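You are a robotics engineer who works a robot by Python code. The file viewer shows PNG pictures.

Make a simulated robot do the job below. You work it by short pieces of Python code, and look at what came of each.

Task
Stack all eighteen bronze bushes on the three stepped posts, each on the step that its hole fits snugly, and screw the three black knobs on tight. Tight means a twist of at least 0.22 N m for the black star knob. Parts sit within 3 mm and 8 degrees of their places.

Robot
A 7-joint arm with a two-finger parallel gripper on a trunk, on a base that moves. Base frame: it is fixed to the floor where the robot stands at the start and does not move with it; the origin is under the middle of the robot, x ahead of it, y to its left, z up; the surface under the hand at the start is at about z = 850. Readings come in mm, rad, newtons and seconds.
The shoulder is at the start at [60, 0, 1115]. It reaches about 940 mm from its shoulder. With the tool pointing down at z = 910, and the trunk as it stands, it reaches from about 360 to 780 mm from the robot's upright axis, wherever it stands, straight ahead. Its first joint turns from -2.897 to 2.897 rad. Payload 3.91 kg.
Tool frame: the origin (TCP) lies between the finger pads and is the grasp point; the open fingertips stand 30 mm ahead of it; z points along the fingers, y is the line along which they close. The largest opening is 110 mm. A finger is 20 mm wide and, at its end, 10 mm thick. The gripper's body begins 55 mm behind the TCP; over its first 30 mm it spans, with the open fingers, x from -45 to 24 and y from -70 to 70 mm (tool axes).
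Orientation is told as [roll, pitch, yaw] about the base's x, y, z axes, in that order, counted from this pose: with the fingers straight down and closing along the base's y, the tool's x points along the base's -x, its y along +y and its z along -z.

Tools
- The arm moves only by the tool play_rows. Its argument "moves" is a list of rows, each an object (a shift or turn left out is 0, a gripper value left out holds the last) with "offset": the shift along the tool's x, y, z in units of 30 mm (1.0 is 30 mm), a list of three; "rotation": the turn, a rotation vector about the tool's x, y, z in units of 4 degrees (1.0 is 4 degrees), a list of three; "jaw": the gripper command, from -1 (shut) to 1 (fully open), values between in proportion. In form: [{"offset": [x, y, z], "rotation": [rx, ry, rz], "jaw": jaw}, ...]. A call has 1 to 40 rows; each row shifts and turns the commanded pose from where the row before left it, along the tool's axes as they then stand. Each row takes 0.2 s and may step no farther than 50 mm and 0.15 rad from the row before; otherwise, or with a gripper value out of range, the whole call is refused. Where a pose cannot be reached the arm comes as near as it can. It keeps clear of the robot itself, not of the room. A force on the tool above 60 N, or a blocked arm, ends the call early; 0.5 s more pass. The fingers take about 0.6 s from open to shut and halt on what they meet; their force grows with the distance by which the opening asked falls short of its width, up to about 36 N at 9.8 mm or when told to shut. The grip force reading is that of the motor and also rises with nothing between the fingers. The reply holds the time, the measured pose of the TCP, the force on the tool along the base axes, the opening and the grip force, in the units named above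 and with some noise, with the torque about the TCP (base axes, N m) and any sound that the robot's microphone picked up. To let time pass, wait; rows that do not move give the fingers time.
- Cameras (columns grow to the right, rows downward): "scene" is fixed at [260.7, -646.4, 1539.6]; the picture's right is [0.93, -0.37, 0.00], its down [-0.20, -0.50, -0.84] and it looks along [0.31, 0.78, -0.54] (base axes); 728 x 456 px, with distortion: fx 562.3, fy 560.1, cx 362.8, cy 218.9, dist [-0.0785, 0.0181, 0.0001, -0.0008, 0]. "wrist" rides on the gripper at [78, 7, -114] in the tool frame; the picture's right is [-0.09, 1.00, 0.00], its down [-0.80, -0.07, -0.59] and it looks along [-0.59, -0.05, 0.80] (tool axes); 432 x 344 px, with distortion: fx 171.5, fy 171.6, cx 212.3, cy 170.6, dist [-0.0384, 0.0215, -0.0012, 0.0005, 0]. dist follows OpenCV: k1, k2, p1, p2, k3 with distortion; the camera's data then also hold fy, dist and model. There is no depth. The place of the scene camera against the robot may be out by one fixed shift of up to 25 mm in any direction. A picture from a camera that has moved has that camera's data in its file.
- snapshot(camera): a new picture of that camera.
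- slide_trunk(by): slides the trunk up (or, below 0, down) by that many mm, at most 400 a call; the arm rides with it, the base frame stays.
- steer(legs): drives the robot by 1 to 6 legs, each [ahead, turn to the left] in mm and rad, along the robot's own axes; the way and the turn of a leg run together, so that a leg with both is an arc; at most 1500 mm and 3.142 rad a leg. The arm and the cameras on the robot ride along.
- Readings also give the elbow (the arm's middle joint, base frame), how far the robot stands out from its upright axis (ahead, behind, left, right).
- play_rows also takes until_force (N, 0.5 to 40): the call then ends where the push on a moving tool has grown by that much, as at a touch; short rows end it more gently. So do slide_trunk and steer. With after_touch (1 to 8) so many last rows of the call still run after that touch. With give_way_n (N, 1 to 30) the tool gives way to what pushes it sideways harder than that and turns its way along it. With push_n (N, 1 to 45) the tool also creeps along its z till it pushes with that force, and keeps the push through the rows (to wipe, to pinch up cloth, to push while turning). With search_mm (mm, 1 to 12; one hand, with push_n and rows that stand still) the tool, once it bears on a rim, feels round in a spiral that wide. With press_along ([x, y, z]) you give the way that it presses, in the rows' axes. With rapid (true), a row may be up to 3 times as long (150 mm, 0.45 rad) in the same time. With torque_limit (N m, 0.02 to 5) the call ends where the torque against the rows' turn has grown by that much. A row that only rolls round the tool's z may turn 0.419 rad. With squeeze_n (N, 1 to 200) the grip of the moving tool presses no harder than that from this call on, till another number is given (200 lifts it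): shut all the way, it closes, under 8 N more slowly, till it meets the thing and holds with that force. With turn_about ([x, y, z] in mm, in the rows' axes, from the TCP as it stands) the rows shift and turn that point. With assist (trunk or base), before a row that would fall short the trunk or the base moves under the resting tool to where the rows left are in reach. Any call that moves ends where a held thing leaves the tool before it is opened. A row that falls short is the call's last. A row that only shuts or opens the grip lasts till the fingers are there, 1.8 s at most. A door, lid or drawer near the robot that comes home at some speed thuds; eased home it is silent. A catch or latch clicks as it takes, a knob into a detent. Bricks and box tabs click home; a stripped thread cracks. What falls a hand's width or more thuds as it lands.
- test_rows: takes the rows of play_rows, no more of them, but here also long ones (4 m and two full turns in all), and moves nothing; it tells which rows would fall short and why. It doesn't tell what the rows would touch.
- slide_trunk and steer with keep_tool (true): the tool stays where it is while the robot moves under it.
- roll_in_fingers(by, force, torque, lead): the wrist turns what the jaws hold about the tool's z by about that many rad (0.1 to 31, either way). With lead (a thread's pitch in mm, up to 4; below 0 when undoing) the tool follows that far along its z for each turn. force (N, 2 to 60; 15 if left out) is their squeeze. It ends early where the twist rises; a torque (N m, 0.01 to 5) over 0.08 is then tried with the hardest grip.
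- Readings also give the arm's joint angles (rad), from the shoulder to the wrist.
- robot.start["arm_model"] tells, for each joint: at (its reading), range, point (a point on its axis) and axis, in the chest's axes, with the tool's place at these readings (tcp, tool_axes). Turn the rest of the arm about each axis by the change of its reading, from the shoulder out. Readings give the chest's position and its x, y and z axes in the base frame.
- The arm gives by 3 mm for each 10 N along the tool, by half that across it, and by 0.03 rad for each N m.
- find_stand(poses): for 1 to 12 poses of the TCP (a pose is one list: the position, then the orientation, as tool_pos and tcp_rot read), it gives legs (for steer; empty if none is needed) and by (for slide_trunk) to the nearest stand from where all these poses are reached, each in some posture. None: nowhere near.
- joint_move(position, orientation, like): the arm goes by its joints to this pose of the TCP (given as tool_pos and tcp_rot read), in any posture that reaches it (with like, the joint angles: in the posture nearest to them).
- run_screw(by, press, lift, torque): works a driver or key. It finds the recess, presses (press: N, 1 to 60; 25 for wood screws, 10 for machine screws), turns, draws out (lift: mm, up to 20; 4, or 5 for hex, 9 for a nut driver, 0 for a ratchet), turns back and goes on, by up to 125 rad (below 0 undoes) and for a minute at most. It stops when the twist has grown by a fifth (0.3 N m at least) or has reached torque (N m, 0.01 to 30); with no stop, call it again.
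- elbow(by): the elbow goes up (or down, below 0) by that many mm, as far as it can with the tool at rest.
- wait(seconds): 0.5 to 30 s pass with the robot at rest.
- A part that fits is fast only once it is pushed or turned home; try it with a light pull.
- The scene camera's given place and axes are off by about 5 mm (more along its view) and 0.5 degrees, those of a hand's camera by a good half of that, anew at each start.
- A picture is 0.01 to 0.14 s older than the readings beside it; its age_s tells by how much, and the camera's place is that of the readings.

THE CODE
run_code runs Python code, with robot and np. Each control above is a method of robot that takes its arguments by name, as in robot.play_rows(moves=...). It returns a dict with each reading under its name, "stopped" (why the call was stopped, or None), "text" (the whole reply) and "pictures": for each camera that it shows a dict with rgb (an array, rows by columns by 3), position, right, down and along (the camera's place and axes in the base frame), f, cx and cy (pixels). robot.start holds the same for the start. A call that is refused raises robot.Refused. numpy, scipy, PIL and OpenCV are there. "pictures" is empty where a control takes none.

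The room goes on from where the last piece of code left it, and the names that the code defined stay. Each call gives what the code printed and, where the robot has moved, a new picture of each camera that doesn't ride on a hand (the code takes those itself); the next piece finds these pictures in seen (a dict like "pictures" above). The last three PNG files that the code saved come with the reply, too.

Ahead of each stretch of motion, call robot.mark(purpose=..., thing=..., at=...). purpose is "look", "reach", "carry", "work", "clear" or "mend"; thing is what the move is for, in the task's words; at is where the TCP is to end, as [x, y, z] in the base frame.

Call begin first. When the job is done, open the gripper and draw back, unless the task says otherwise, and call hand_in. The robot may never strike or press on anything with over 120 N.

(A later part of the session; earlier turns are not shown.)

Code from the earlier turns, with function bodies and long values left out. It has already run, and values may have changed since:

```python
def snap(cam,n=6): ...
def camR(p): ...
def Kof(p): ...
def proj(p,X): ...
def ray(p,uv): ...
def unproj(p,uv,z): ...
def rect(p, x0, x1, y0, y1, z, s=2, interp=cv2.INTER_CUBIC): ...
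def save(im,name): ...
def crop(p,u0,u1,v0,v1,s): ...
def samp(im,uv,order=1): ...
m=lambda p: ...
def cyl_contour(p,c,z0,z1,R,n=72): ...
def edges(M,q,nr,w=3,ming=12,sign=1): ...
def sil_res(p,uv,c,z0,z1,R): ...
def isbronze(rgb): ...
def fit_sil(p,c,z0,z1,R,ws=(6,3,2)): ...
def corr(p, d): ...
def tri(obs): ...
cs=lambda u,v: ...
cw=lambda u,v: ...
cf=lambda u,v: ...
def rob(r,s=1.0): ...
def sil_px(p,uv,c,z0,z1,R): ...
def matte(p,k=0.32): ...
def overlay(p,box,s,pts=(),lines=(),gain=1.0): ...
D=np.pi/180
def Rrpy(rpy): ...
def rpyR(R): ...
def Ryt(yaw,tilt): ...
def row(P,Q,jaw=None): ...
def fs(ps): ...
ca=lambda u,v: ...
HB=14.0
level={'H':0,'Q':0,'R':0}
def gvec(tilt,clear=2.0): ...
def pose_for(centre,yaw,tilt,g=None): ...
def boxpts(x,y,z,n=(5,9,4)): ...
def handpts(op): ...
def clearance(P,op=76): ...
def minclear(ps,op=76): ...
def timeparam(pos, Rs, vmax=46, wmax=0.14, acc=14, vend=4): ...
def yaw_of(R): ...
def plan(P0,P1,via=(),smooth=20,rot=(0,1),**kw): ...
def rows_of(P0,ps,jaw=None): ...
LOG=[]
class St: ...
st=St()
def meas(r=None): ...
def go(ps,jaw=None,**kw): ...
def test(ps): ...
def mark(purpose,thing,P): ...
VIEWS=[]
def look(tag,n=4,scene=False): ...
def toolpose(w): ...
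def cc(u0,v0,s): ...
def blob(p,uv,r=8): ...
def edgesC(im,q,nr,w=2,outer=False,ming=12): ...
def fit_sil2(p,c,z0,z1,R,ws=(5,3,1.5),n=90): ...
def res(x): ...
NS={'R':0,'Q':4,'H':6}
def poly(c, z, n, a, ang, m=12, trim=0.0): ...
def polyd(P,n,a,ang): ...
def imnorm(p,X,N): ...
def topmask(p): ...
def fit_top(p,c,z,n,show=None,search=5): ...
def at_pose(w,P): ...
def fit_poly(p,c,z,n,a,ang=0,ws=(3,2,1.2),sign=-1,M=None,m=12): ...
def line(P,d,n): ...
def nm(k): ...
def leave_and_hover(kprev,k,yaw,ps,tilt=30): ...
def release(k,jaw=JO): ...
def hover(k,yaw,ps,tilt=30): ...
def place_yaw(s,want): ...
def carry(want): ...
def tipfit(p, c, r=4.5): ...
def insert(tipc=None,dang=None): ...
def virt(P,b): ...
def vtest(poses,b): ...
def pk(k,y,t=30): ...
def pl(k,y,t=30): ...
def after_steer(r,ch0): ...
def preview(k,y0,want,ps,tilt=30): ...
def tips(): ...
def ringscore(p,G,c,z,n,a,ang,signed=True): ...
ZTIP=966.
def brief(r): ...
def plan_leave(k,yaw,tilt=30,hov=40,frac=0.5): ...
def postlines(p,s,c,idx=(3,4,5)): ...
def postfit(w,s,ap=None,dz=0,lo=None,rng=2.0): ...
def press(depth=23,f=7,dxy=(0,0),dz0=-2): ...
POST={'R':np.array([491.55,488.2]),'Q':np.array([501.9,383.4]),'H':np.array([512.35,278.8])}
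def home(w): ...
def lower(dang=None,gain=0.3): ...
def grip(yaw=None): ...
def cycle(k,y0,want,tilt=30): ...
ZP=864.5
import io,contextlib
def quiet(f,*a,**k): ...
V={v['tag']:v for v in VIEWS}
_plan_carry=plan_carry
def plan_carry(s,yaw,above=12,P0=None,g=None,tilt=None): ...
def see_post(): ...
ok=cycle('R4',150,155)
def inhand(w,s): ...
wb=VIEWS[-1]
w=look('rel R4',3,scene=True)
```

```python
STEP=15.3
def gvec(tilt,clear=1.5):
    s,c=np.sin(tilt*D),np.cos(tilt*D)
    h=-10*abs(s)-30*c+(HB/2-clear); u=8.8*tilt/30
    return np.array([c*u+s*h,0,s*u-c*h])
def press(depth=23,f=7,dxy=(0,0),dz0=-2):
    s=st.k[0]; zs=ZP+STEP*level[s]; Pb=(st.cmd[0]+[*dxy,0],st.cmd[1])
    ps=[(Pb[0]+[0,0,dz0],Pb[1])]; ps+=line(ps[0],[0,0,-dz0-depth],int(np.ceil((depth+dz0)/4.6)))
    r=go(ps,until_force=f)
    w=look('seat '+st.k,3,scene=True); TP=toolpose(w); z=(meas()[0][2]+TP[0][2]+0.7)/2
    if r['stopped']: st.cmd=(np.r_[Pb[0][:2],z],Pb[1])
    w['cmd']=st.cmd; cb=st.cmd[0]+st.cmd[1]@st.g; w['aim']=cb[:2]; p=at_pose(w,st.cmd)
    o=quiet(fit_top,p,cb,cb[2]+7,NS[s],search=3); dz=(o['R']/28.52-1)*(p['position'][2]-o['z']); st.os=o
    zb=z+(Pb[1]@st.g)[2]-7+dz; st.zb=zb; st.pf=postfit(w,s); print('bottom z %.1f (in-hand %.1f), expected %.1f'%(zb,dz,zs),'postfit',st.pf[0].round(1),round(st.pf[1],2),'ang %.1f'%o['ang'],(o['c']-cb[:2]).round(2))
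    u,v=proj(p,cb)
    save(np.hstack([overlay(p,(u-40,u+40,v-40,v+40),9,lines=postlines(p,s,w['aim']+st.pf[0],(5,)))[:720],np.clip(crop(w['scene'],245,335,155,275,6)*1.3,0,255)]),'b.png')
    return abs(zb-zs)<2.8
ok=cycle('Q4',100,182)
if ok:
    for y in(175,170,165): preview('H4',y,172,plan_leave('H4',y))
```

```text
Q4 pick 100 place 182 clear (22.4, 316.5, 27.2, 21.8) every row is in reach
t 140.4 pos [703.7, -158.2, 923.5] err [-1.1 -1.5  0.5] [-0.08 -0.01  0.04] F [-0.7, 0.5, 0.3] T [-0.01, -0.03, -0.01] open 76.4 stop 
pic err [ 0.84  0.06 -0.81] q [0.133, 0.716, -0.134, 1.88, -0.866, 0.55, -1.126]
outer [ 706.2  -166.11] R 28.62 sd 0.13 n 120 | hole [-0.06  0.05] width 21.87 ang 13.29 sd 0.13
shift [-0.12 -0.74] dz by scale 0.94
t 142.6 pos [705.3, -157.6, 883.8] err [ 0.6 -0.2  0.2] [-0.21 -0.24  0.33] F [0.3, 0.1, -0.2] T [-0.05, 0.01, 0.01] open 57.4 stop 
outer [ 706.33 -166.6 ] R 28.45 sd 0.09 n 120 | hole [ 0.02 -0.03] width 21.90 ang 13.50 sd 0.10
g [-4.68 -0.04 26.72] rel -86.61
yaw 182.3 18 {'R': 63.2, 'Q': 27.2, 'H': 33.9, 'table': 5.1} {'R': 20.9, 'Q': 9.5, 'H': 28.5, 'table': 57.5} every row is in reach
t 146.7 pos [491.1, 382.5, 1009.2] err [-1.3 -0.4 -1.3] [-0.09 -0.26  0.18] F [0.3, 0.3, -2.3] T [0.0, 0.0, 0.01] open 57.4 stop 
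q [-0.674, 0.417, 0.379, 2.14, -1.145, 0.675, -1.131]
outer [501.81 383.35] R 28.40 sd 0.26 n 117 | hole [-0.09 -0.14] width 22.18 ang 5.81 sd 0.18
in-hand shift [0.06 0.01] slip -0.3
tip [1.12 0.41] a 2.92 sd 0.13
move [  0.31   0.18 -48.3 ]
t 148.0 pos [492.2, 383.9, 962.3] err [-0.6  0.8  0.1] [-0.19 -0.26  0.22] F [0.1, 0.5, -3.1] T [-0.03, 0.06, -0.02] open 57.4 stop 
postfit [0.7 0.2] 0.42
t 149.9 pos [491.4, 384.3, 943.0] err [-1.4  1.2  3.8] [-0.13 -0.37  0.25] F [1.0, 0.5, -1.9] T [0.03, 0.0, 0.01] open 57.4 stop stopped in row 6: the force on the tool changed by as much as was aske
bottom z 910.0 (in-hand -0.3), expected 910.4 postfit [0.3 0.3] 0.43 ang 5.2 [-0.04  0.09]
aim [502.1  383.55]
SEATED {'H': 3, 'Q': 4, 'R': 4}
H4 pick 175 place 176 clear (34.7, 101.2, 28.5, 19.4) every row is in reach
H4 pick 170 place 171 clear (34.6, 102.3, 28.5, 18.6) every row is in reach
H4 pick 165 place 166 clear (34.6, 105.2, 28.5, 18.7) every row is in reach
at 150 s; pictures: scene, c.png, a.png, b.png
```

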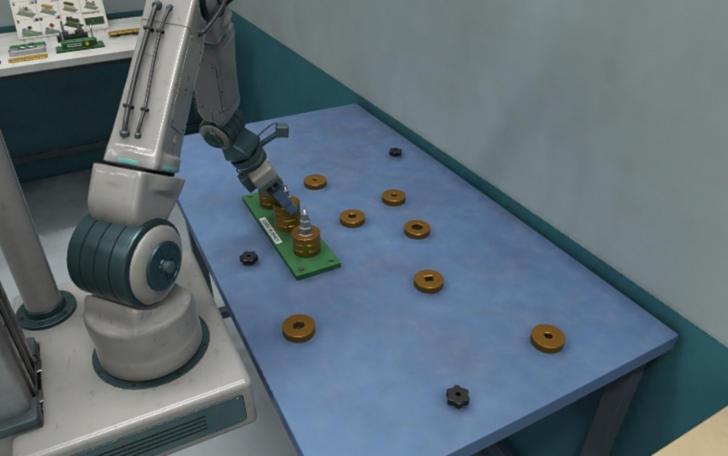

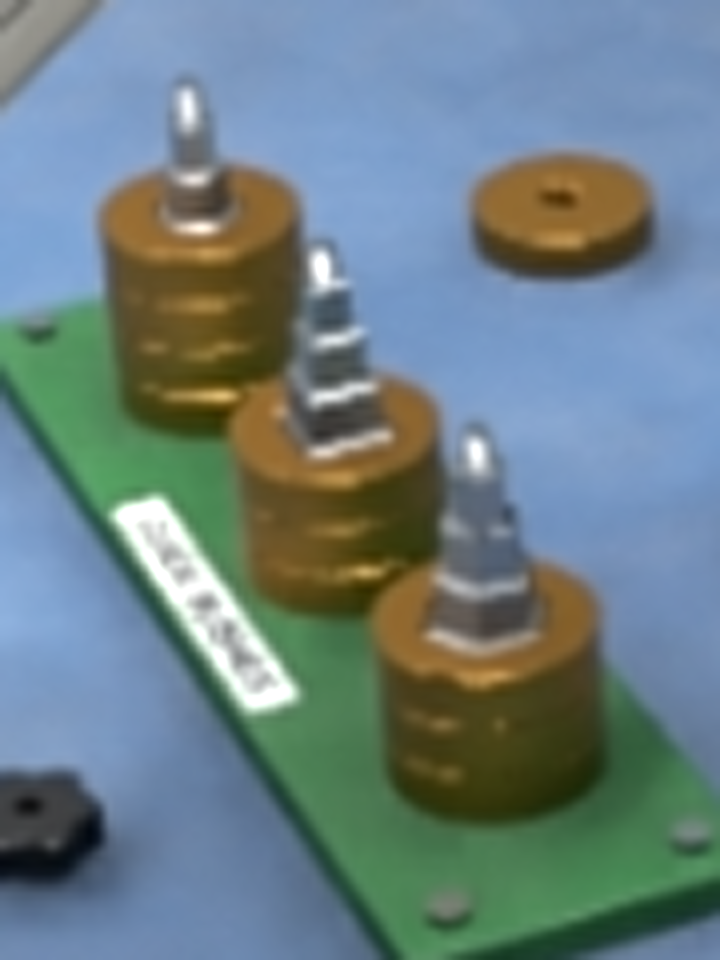

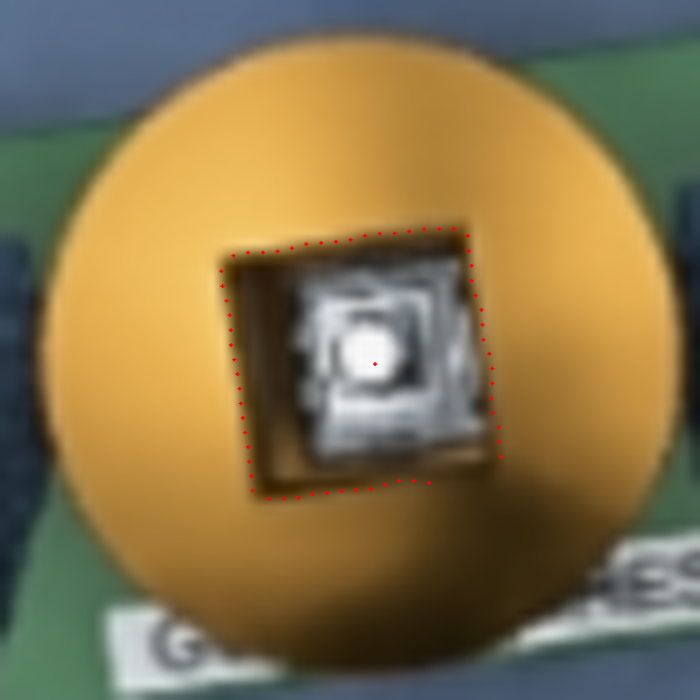

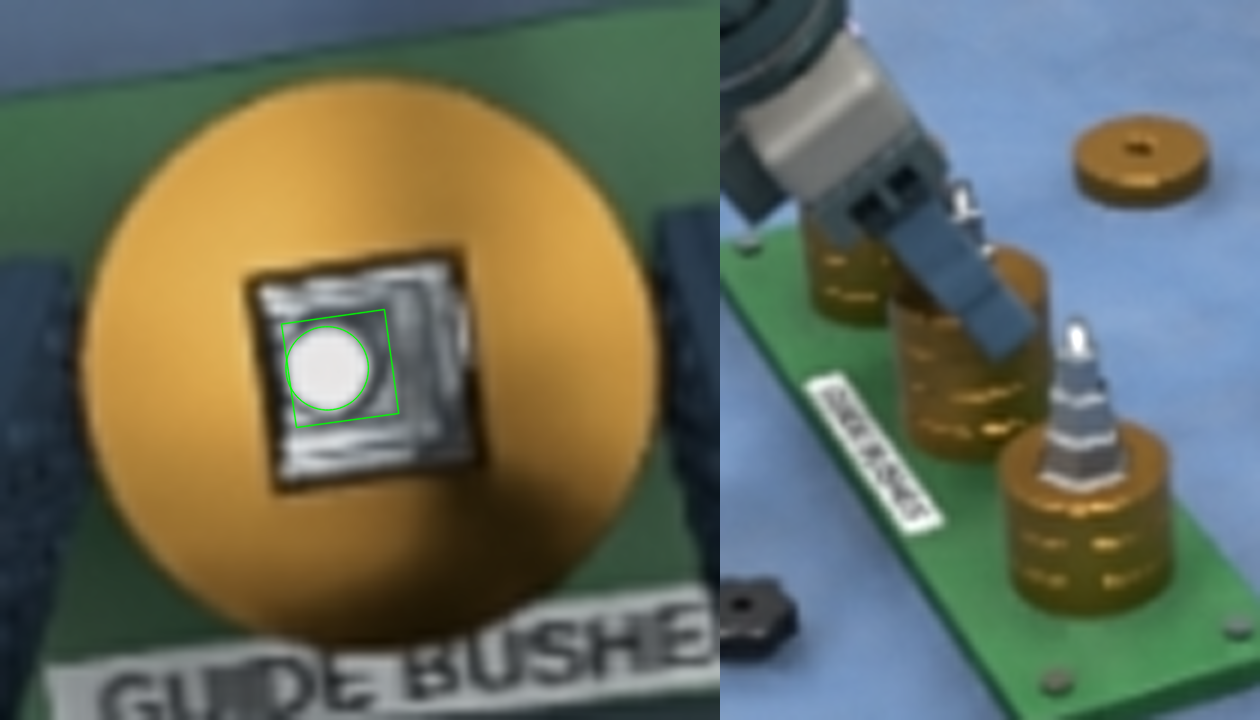

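```python
ok=cycle('H4',170,171)
if ok:
    for y in(180,150,120,110,100,90): preview('R5',y,y,plan_leave('R5',y))
    for y in(160,150): preview('Q5',y,172,plan_leave('Q5',y))
```

```text
H4 pick 170 place 171 clear (34.6, 102.3, 28.5, 18.6) every row is in reach
t 150.4 pos [491.3, 384.5, 942.9] err [-1.5  1.4  0.2] [-0.23 -0.38  0.19] F [-0.2, 0.2, 0.1] T [0.0, -0.01, -0.04] open 76.5 stop 
    ['mean force: [0.64, -0.06, -0.64]']
t 153.4 pos [752.7, 274.2, 923.6] err [-1.3 -0.8  0.6] [-0.19  0.07  0.4 ] F [-0.1, 0.1, 0.5] T [0.02, 0.05, -0.02] open 76.5 stop 
pic err [-0.36 -1.46  0.98] q [-0.325, 0.784, 0.178, 1.728, -1.168, 0.494, -1.433]
outer [763.93 273.75] R 28.51 sd 0.17 n 120 | hole [ 0.18 -0.09] width 24.56 ang 33.16 sd 0.17
shift [1.22 0.28] dz by scale 0.23
t 155.5 pos [754.0, 275.7, 884.1] err [-1.3  0.4  0.8] [-0.1  -0.01  0.11] F [-1.1, -0.5, 0.6] T [0.02, 0.01, 0.01] open 57.3 stop 
outer [763.44 273.89] R 28.32 sd 0.14 n 118 | hole [ 0.4  -0.01] width 24.21 ang 33.89 sd 0.22
g [-5.55 -0.05 26.22] rel -136.47
yaw 172.1 12 {'R': 150.0, 'Q': 60.0, 'H': 28.4, 'table': 4.9} {'R': 116.0, 'Q': 17.2, 'H': 9.4, 'table': 57.5} every row is in reach
t 158.3 pos [503.1, 279.5, 1011.4] err [-1.  -0.6  0.9] [-0.32 -0.15  0.11] F [0.2, 0.7, -3.2] T [0.02, 0.03, -0.03] open 57.3 stop 
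q [-0.552, 0.281, 0.33, 2.347, -1.176, 0.607, -1.026]
outer [512.32 278.96] R 28.31 sd 0.23 n 118 | hole [-0.01 -0.08] width 25.02 ang 36.41 sd 0.10
in-hand shift [-0.02 -0.05] slip -0.1
tip [0.99 1.32] a 2.79 sd 0.18
move [  0.33   0.54 -48.3 ]
t 159.7 pos [502.9, 281.3, 963.4] err [-1.5  0.7  1.2] [-0.33 -0.21  0.11] F [0.0, -0.3, -3.1] T [0.03, 0.03, -0.02] open 57.3 stop 
postfit [ 1.  -0.3] 0.64
t 161.6 pos [503.8, 280.6, 945.3] err [-0.9  0.3  6.1] [-0.23 -0.22  0.05] F [1.2, 0.6, -2.0] T [0.05, -0.04, -0.02] open 57.3 stop stopped in row 6: the force on the tool changed by as much as was aske
bottom z 910.8 (in-hand -1.1), expected 910.4 postfit [0.2 0.5] 0.68 ang 35.8 [0.03 0.06]
aim [512.7  279.27]
SEATED {'H': 4, 'Q': 4, 'R': 4}
R5 pick 180 place 180 clear (34.3, 20.3, 22.0, 29.8) every row is in reach
R5 pick 150 place 150 clear (31.9, 16.8, 18.8, 34.3) every row is in reach
R5 pick 120 place 120 clear (30.2, 19.6, 19.7, 54.5) every row is in reach
R5 pick 110 place 110 clear (29.0, 32.7, 28.5, 61.0) every row is in reach
R5 pick 100 place 100 clear (28.6, 42.1, 28.5, 67.9) every row is in reach
R5 pick 90 place 90 clear (28.8, 49.5, 28.1, 67.0) every row is in reach
Q5 pick 160 place 174 clear (34.9, 111.5, 28.3, 29.7) every row is in reach
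Q5 pick 150 place 164 clear (34.8, 111.6, 28.5, 29.8) every row is in reach
at 162 s; pictures: scene, c.png, a.png, b.png
```

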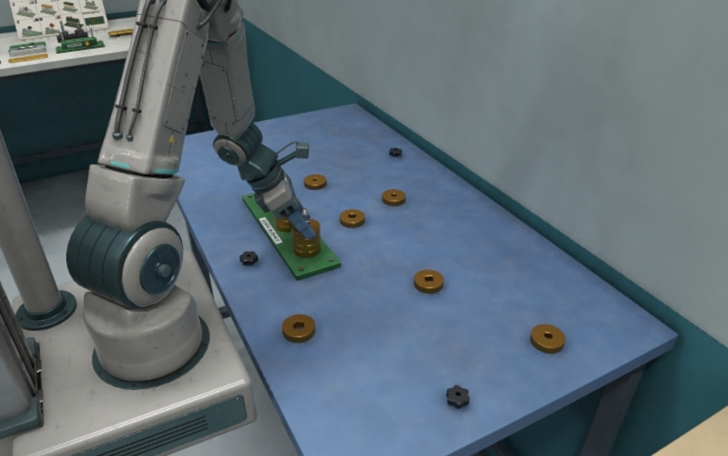

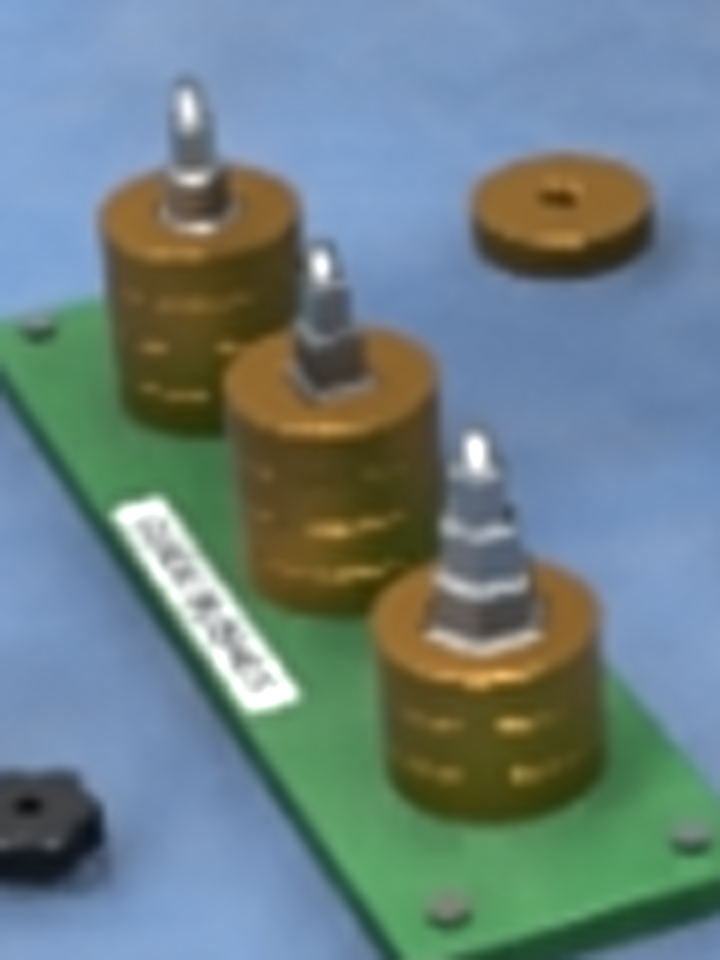

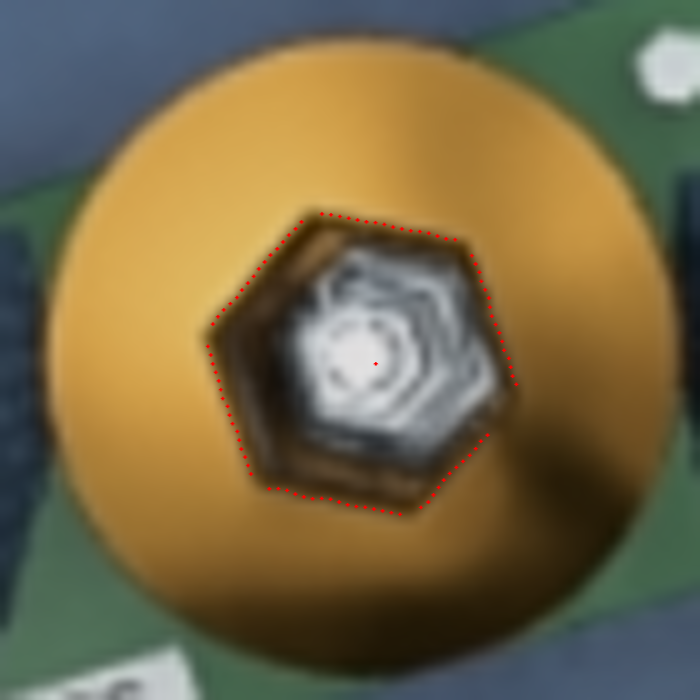

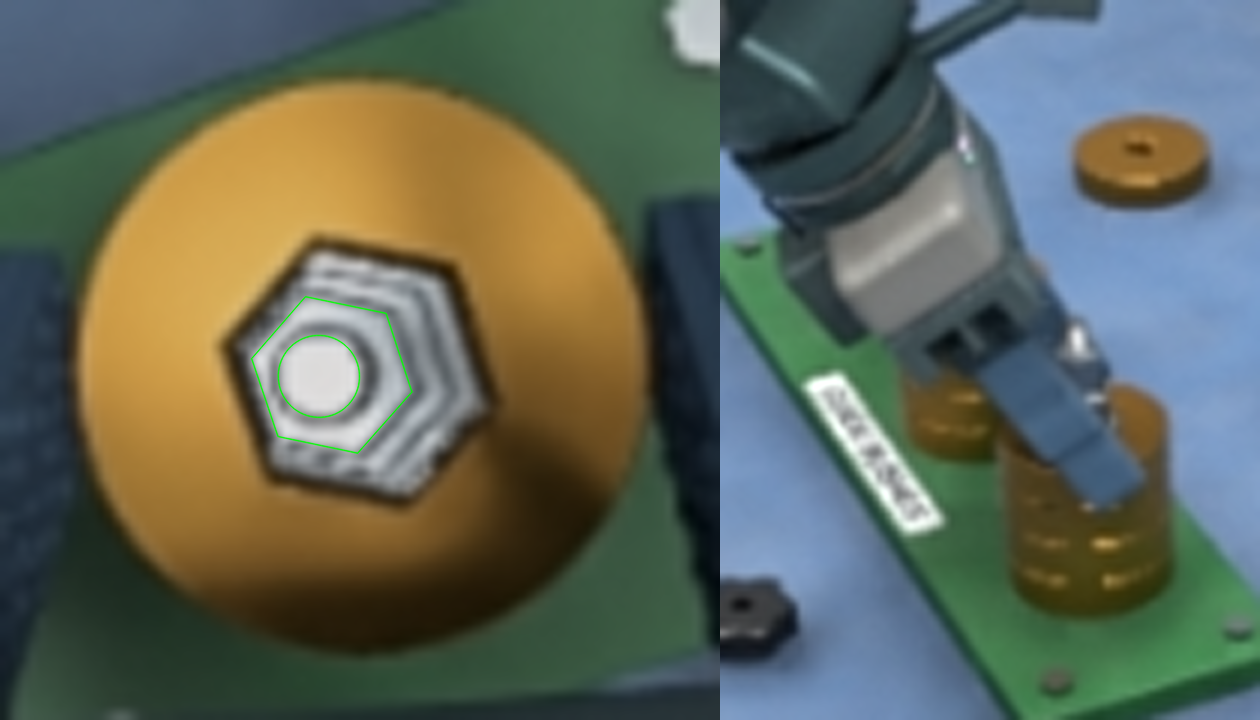

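```python
def home(w):
    s=st.k[0]; d,sc=postfit(w,s); print('postfit',d.round(2),round(sc,2))
    tgt=0.5*POST[s]+0.5*(w['aim']+d) if sc>0.2 else POST[s]
    ok=press(dxy=tgt-w['aim'])
    if not ok and st.zb>ZP+STEP*level[s]+11 and st.pf[1]>0.25 and 0.35<np.linalg.norm(st.pf[0])<1.8:
        ok=press(18,dxy=st.pf[0],dz0=0.5)
    if ok and st.pf[1]>0.25 and np.linalg.norm(st.pf[0])<1: POST[s]=0.4*POST[s]+0.6*(VIEWS[-1]['aim']+st.pf[0]); print('aim',POST[s].round(2))
    return ok
POST['R']=POST['R']+[0.4,0.2]
ok=cycle('R5',110,110)
if ok:
    for y in(80,70,60): 
        for want in(60,120,178): preview('H5',y,want,plan_leave('H5',y,30,40,0.72))
```

```text
R5 pick 110 place 110 clear (29.0, 32.7, 28.5, 61.0) every row is in reach
t 162.1 pos [502.5, 280.1, 943.8] err [-2.2 -0.2 -0.6] [-0.19 -0.28  0.02] F [0.0, 0.2, 0.0] T [-0.01, 0.0, 0.01] open 76.7 stop 
    ['mean force: [0.83, 0.57, -0.9]']
t 164.9 pos [644.1, 375.3, 921.8] err [-0.3 -1.1 -1.2] [ 0.1  -0.02 -0.02] F [-0.5, -0.2, -0.1] T [0.01, 0.02, -0.02] open 76.7 stop 
pic err [ 0.92 -0.68 -2.37] q [-0.621, 0.956, 0.202, 1.36, -0.665, 1.211, -0.698]
outer [647.32 368.54] R 28.56 sd 0.15 n 120 | hole [ 0.01 -0.06] width 19.73 ang 0.00 sd 0.12
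shift [-0.11  0.43] dz by scale 0.53
t 167.0 pos [643.3, 376.7, 882.4] err [-1.  -0.1 -1. ] [ 0.1  -0.02  0.09] F [0.6, 1.0, 0.0] T [-0.05, -0.06, 0.04] open 57.6 stop 
outer [647.58 367.99] R 28.56 sd 0.11 n 120 | hole [ 0.05 -0.12] width 19.76 ang 0.00 sd 0.11
g [-4.6  -0.06 26.77] rel -110.00
yaw 110.0 11 {'R': 28.5, 'Q': 32.7, 'H': 77.2, 'table': 5.0} {'R': 9.5, 'Q': 60.6, 'H': 161.0, 'table': 71.5} every row is in reach
t 169.6 pos [486.8, 496.3, 1009.6] err [-2.1 -0.9 -0.9] [ 0.1  -0.02  0.09] F [0.9, -0.3, -2.1] T [0.01, 0.01, -0.03] open 57.6 stop 
q [-0.902, 0.878, 0.284, 1.246, -0.543, 1.496, -0.522]
outer [492.05 488.41] R 28.62 sd 0.32 n 119 | hole [ 0.04 -0.14] width 20.15 ang 0.00 sd 0.16
in-hand shift [-0.07  0.03] slip 0.3
tip [ 0.42 -0.12] a 2.87 sd 0.16
move [  0.18  -0.01 -33.  ]
t 170.7 pos [487.2, 497.2, 977.7] err [-1.8  0.   0.2] [0.21 0.02 0.09] F [-0.2, 0.2, -2.6] T [0.03, 0.01, 0.0] open 57.6 stop 
postfit [ 0.2 -0.2] 0.58
t 172.8 pos [488.8, 497.4, 958.2] err [-0.3  0.3  3.7] [ 0.1  -0.02  0.09] F [0.1, 0.0, -1.7] T [0.02, -0.01, 0.03] open 57.6 stop stopped in row 6: the force on the tool changed by as much as was aske
bottom z 926.4 (in-hand -0.1), expected 925.7 postfit [0.4 0.1] 0.44 ang 0.0 [ 0.17 -0.04]
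aim [492.46 488.37]
SEATED {'H': 4, 'Q': 4, 'R': 5}
H5 pick 80 place 68 clear (23.7, 81.1, 28.5, 21.9) every row is in reach
H5 pick 80 place 128 clear (23.7, 81.1, 27.8, 19.8) every row is in reach
H5 pick 80 place 188 clear (23.7, 81.1, 27.9, 28.9) every row is in reach
H5 pick 70 place 58 clear (23.6, 78.1, 28.5, 17.6) every row is in reach
H5 pick 70 place 118 clear (23.6, 78.1, 28.4, 24.9) every row is in reach
H5 pick 70 place 178 clear (23.6, 78.1, 27.4, 28.9) every row is in reach
H5 pick 60 place 48 clear (22.7, 80.2, 28.5, 18.1) every row is in reach
H5 pick 60 place 108 clear (22.7, 80.2, 28.5, 29.0) every row is in reach
H5 pick 60 place 168 clear (22.7, 80.2, 27.1, 29.4) every row is in reach
at 173 s; pictures: scene, c.png, a.png, b.png
```

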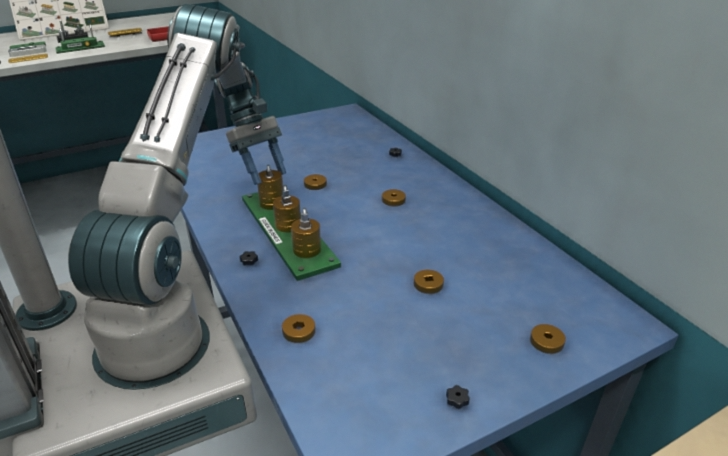

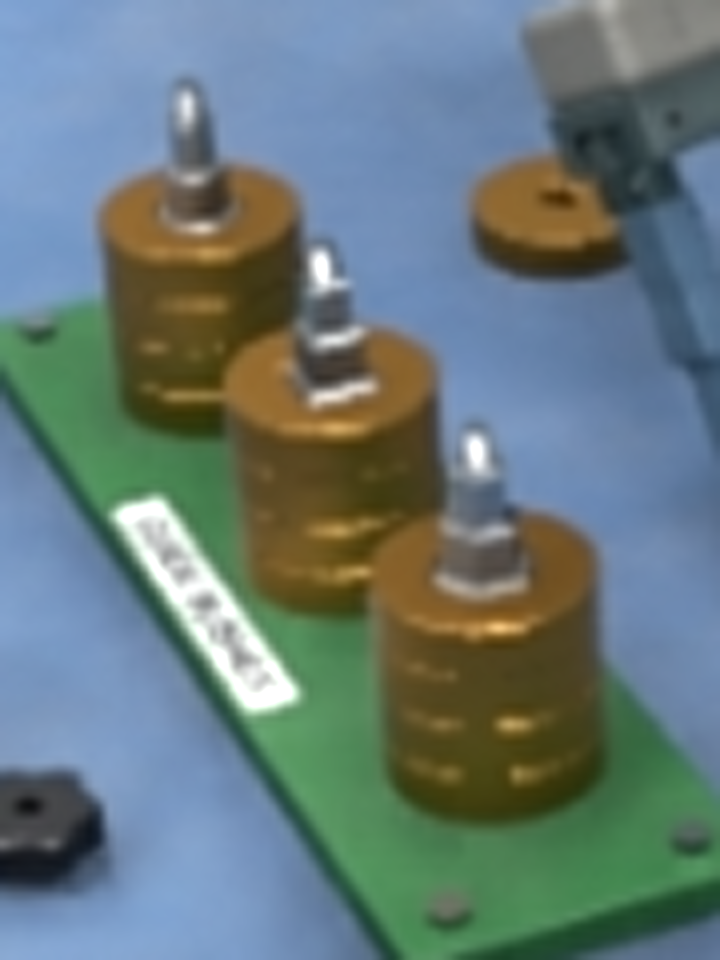

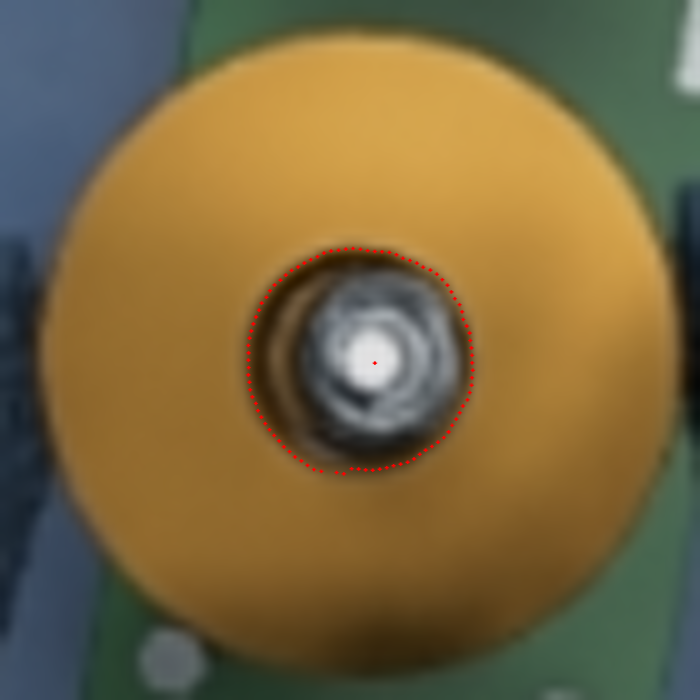

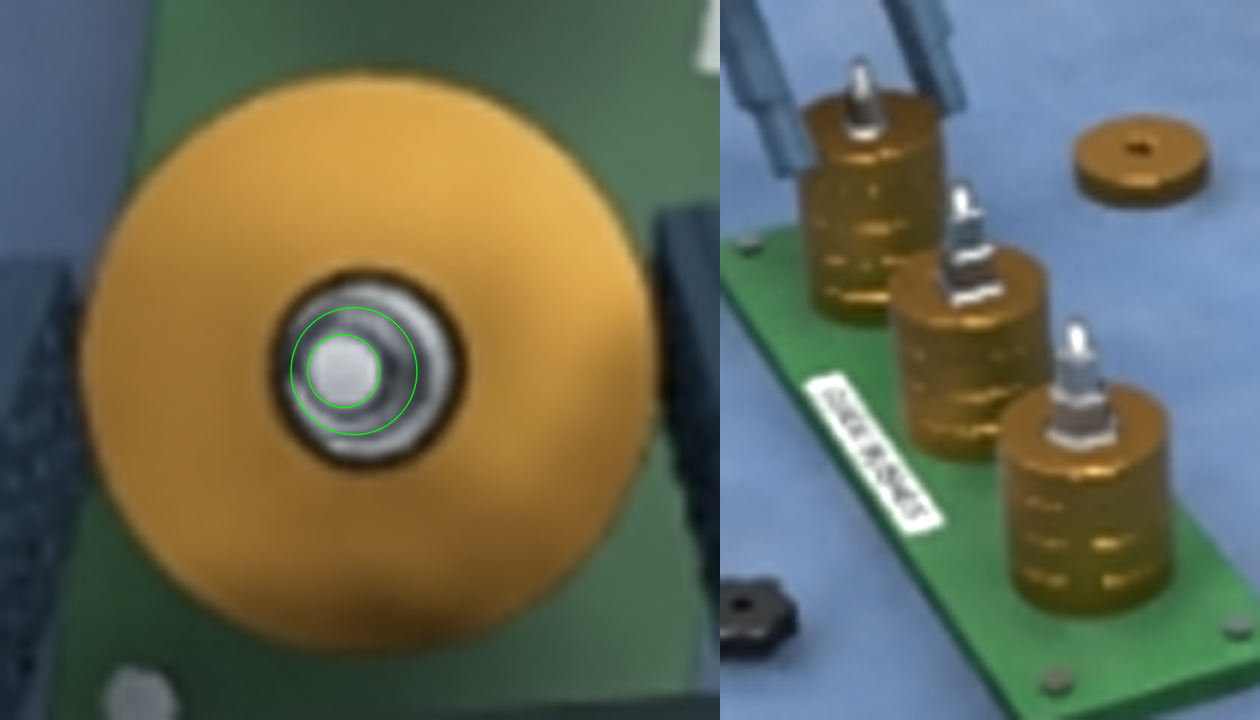

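```python
plan_leave.__defaults__=(30,40,0.72)
ok=cycle('H5',65,113)
plan_leave.__defaults__=(30,40,0.6)
if ok:
    for y in(150,140,120,100): preview('Q5',y,y+14,plan_leave('Q5',y))
```

```text
H5 pick 65 place 113 clear (23.3, 78.9, 28.5, 27.2) every row is in reach
t 173.3 pos [487.3, 495.4, 959.6] err [-1.8 -1.7  0.6] [ 0.1  -0.02  0.09] F [0.7, -0.2, -0.1] T [-0.02, -0.01, -0.01] open 76.0 stop 
    ['mean force: [0.3, -0.19, -0.33]']
t 176.5 pos [436.7, 79.3, 921.1] err [-1.3  0.1 -1.9] [-0.04 -0.31 -0.08] F [0.4, 0.5, 0.7] T [-0.01, -0.01, -0.02] open 76.0 stop 
pic err [-1.34 -0.45 -1.96] q [-0.419, 0.485, 0.0, 2.443, -0.468, 0.703, -0.183]
outer [433.48  69.8 ] R 28.76 sd 0.12 n 120 | hole [0.08 0.07] width 20.00 ang 56.07 sd 0.12
shift [-0.76 -1.38] dz by scale 1.89
yaw -> 71.29480581346866
t 178.6 pos [435.2, 78.4, 882.5] err [-1.1  0.3 -1.3] [-0.14 -0.16  0.1 ] F [-0.4, -0.3, 0.8] T [0.04, -0.03, 0.0] open 57.3 stop 
outer [433.55  69.39] R 28.75 sd 0.11 n 120 | hole [0.01 0.01] width 20.06 ang 56.62 sd 0.09
g [-4.81 -0.2  26.65] rel -14.95
yaw 110.6 12 {'R': 139.5, 'Q': 72.9, 'H': 28.4, 'table': 5.4} {'R': 105.2, 'Q': 24.9, 'H': 9.3, 'table': 71.5} every row is in reach
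t 181.4 pos [506.3, 288.9, 1009.9] err [-3.   1.1 -0.6] [-0.34  0.19 -0.08] F [-0.3, 0.0, -3.0] T [0.04, 0.0, 0.03] open 57.3 stop 
q [-0.648, 0.496, 0.237, 1.972, -0.604, 1.107, -0.564]
outer [512.54 279.39] R 28.74 sd 0.22 n 120 | hole [ 0.03 -0.22] width 20.28 ang 35.53 sd 0.13
in-hand shift [-0.16  0.12] slip -0.0
tip [1.39 0.02] a 2.71 sd 0.12
move [  0.56  -0.03 -33.  ]
t 182.6 pos [507.5, 287.7, 977.7] err [-2.4 -0.   0.2] [-0.31  0.1  -0.09] F [0.5, -0.7, -3.3] T [0.04, 0.05, 0.0] open 57.3 stop 
postfit [0.7 0.5] 0.66
t 184.6 pos [509.1, 287.9, 957.6] err [-0.9 -0.1  3.1] [-0.31  0.1  -0.09] F [0.3, 0.7, -2.3] T [-0.01, 0.01, 0.0] open 57.3 stop stopped in row 6: the force on the tool changed by as much as was aske
bottom z 925.9 (in-hand 1.0), expected 925.7 postfit [ 0.3 -0.5] 0.65 ang 36.0 [0.09 0.04]
aim [513.21 279.13]
SEATED {'H': 5, 'Q': 4, 'R': 5}
Q5 pick 150 place 164 clear (36.1, 108.0, 28.5, 19.4) every row is in reach
Q5 pick 140 place 154 clear (35.9, 104.9, 28.5, 22.7) every row is in reach
Q5 pick 120 place 134 clear (35.7, 109.7, 28.5, 17.5) every row is in reach
Q5 pick 100 place 114 clear (35.5, 102.9, 28.5, 26.6) every row is in reach
at 185 s; pictures: scene, c.png, a.png, b.png
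```

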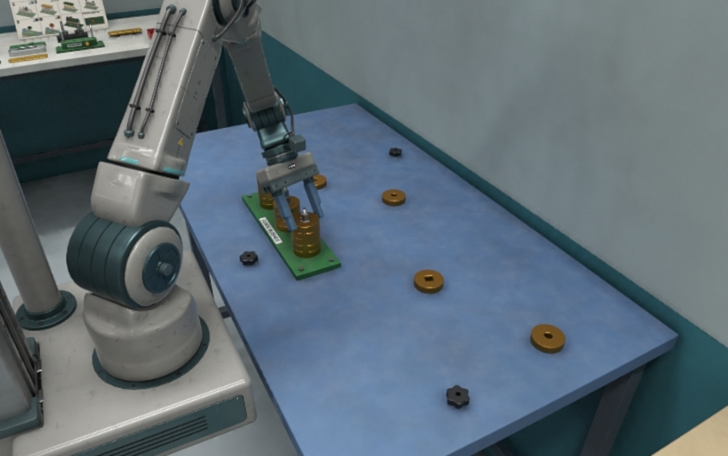

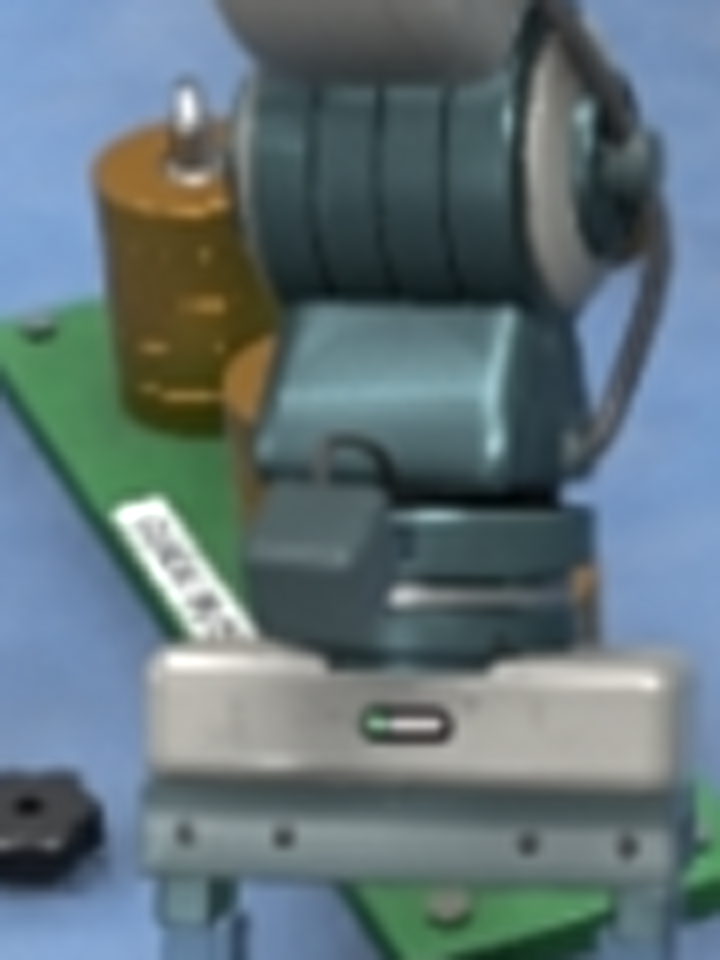

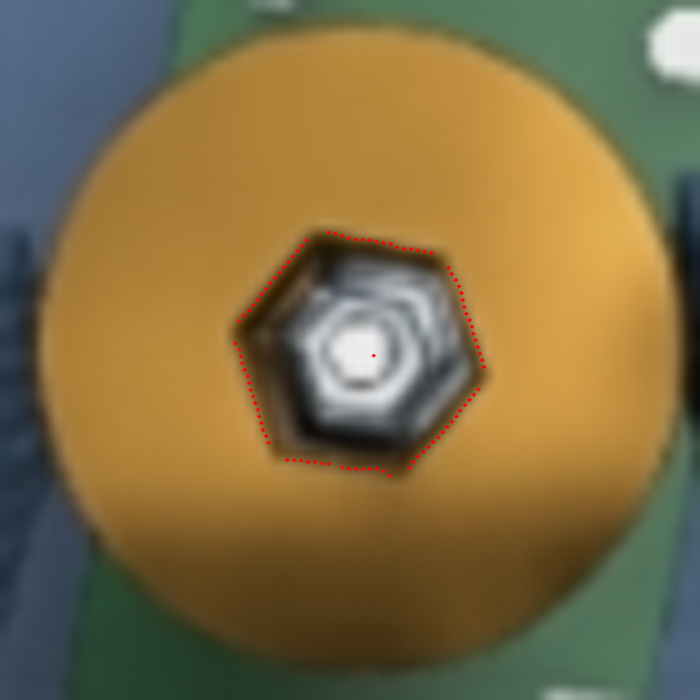

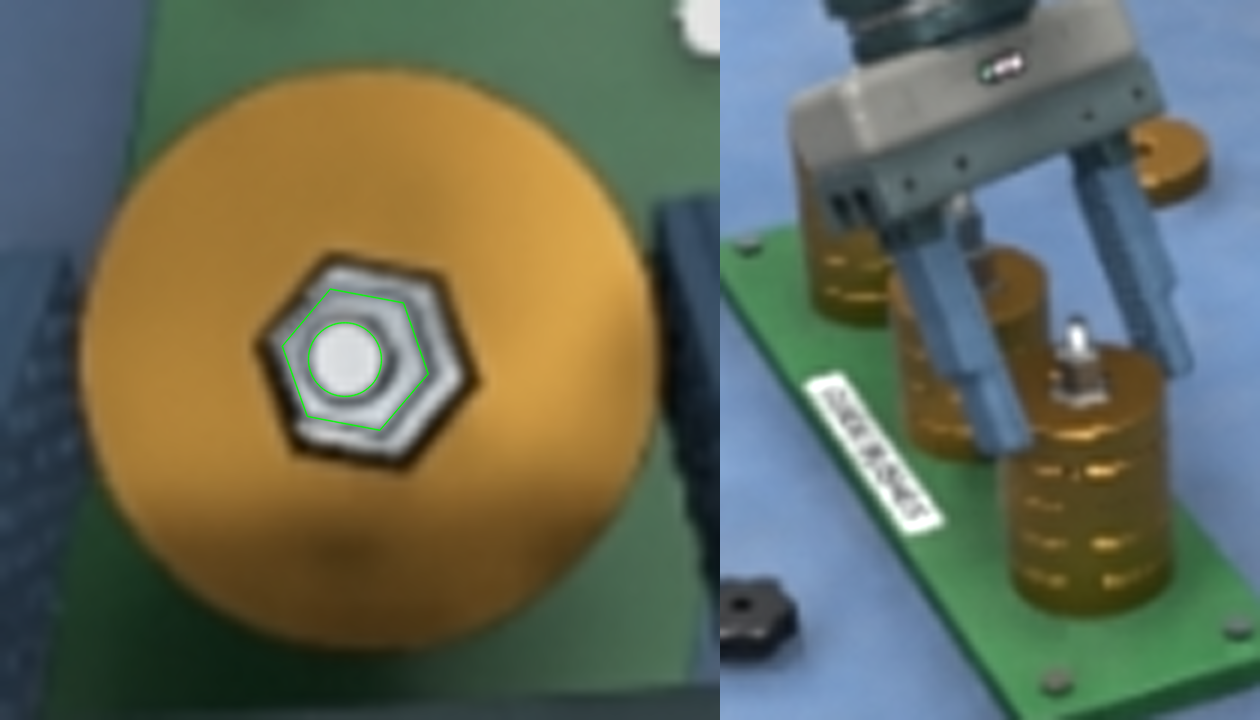

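```python
POST['Q']=(POST['H']+POST['R'])/2+[-0.1,-0.1]; print(POST)
ok=cycle('Q5',108,122)
if ok:
    for y in(170,160,150,140): preview('R6',y,y,plan_leave('R6',y))
```

```text
{'R': array([492.46 , 488.372]), 'Q': array([502.737, 383.649]), 'H': array([513.214, 279.126])}
Q5 pick 108 place 122 clear (35.6, 103.1, 28.5, 22.8) every row is in reach
t 185.2 pos [508.4, 286.6, 957.1] err [-1.6 -1.4 -0.4] [-0.31  0.1  -0.09] F [-0.3, -0.6, 0.5] T [0.0, 0.0, -0.01] open 76.4 stop 
    ['mean force: [0.23, 0.13, -0.69]']
t 187.8 pos [698.4, 109.6, 923.2] err [-1.3 -1.6  0.2] [ 0.11 -0.23  0.03] F [0.5, 0.6, -0.6] T [-0.01, 0.04, 0.0] open 76.4 stop 
pic err [-1.46 -2.63 -0.59] q [-0.271, 0.733, 0.033, 1.829, -0.806, 0.803, -0.852]
outer [703.25 101.8 ] R 28.56 sd 0.13 n 120 | hole [ 0.05 -0.08] width 16.56 ang 75.27 sd 0.15
shift [ 0.85 -1.03] dz by scale 0.55
yaw -> 103.93770214178977
t 189.9 pos [699.6, 109.4, 884.3] err [-1.5 -0.9  0.9] [-0.13 -0.29 -0.03] F [-0.8, 0.0, -0.4] T [-0.06, 0.05, 0.01] open 57.4 stop 
outer [703.28 101.9 ] R 28.49 sd 0.12 n 120 | hole [ 0.07 -0.16] width 16.75 ang 75.46 sd 0.14
g [-5.19 -0.05 26.42] rel -28.58
yaw 124.2 14 {'R': 70.9, 'Q': 28.4, 'H': 35.8, 'table': 5.0} {'R': 17.9, 'Q': 9.4, 'H': 48.8, 'table': 71.5} every row is in reach
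t 193.3 pos [495.7, 390.9, 1010.5] err [-2.1  0.1  0. ] [-0.17  0.   -0.01] F [-0.7, -0.1, -2.5] T [0.04, 0.01, -0.02] open 57.4 stop 
q [-0.77, 0.621, 0.305, 1.752, -0.674, 1.192, -0.641]
outer [502.66 383.66] R 28.56 sd 0.20 n 114 | hole [ 0.05 -0.15] width 17.13 ang 6.14 sd 0.13
in-hand shift [-0.08  0.01] slip 0.3
tip [0.82 0.39] a 3.05 sd 0.13
move [  0.34   0.19 -33.  ]
t 194.6 pos [496.7, 391.6, 978.7] err [-1.4  0.6  1.2] [-0.17  0.    0.28] F [1.0, 0.9, -3.1] T [-0.01, 0.03, 0.03] open 57.4 stop 
postfit [ 0.4 -0.3] 0.33
t 196.5 pos [497.2, 390.8, 958.3] err [-1.  -0.   3.8] [ 0.08 -0.06 -0.  ] F [0.3, 0.2, -2.9] T [0.02, -0.04, 0.0] open 57.4 stop stopped in row 6: the force on the tool changed by as much as was aske
bottom z 925.9 (in-hand 0.4), expected 925.7 postfit [ 0.3 -0.2] 0.31 ang 5.3 [-0.04  0.11]
aim [503.11 383.47]
SEATED {'H': 5, 'Q': 5, 'R': 5}
R6 pick 170 place 170 clear (29.0, 121.5, 28.5, 30.8) every row is in reach
R6 pick 160 place 160 clear (29.1, 117.1, 28.5, 31.7) every row is in reach
R6 pick 150 place 150 clear (28.9, 116.4, 28.5, 35.0) every row is in reach
R6 pick 140 place 140 clear (28.8, 123.0, 28.5, 40.4) every row is in reach
at 197 s; pictures: scene, c.png, a.png, b.png
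```

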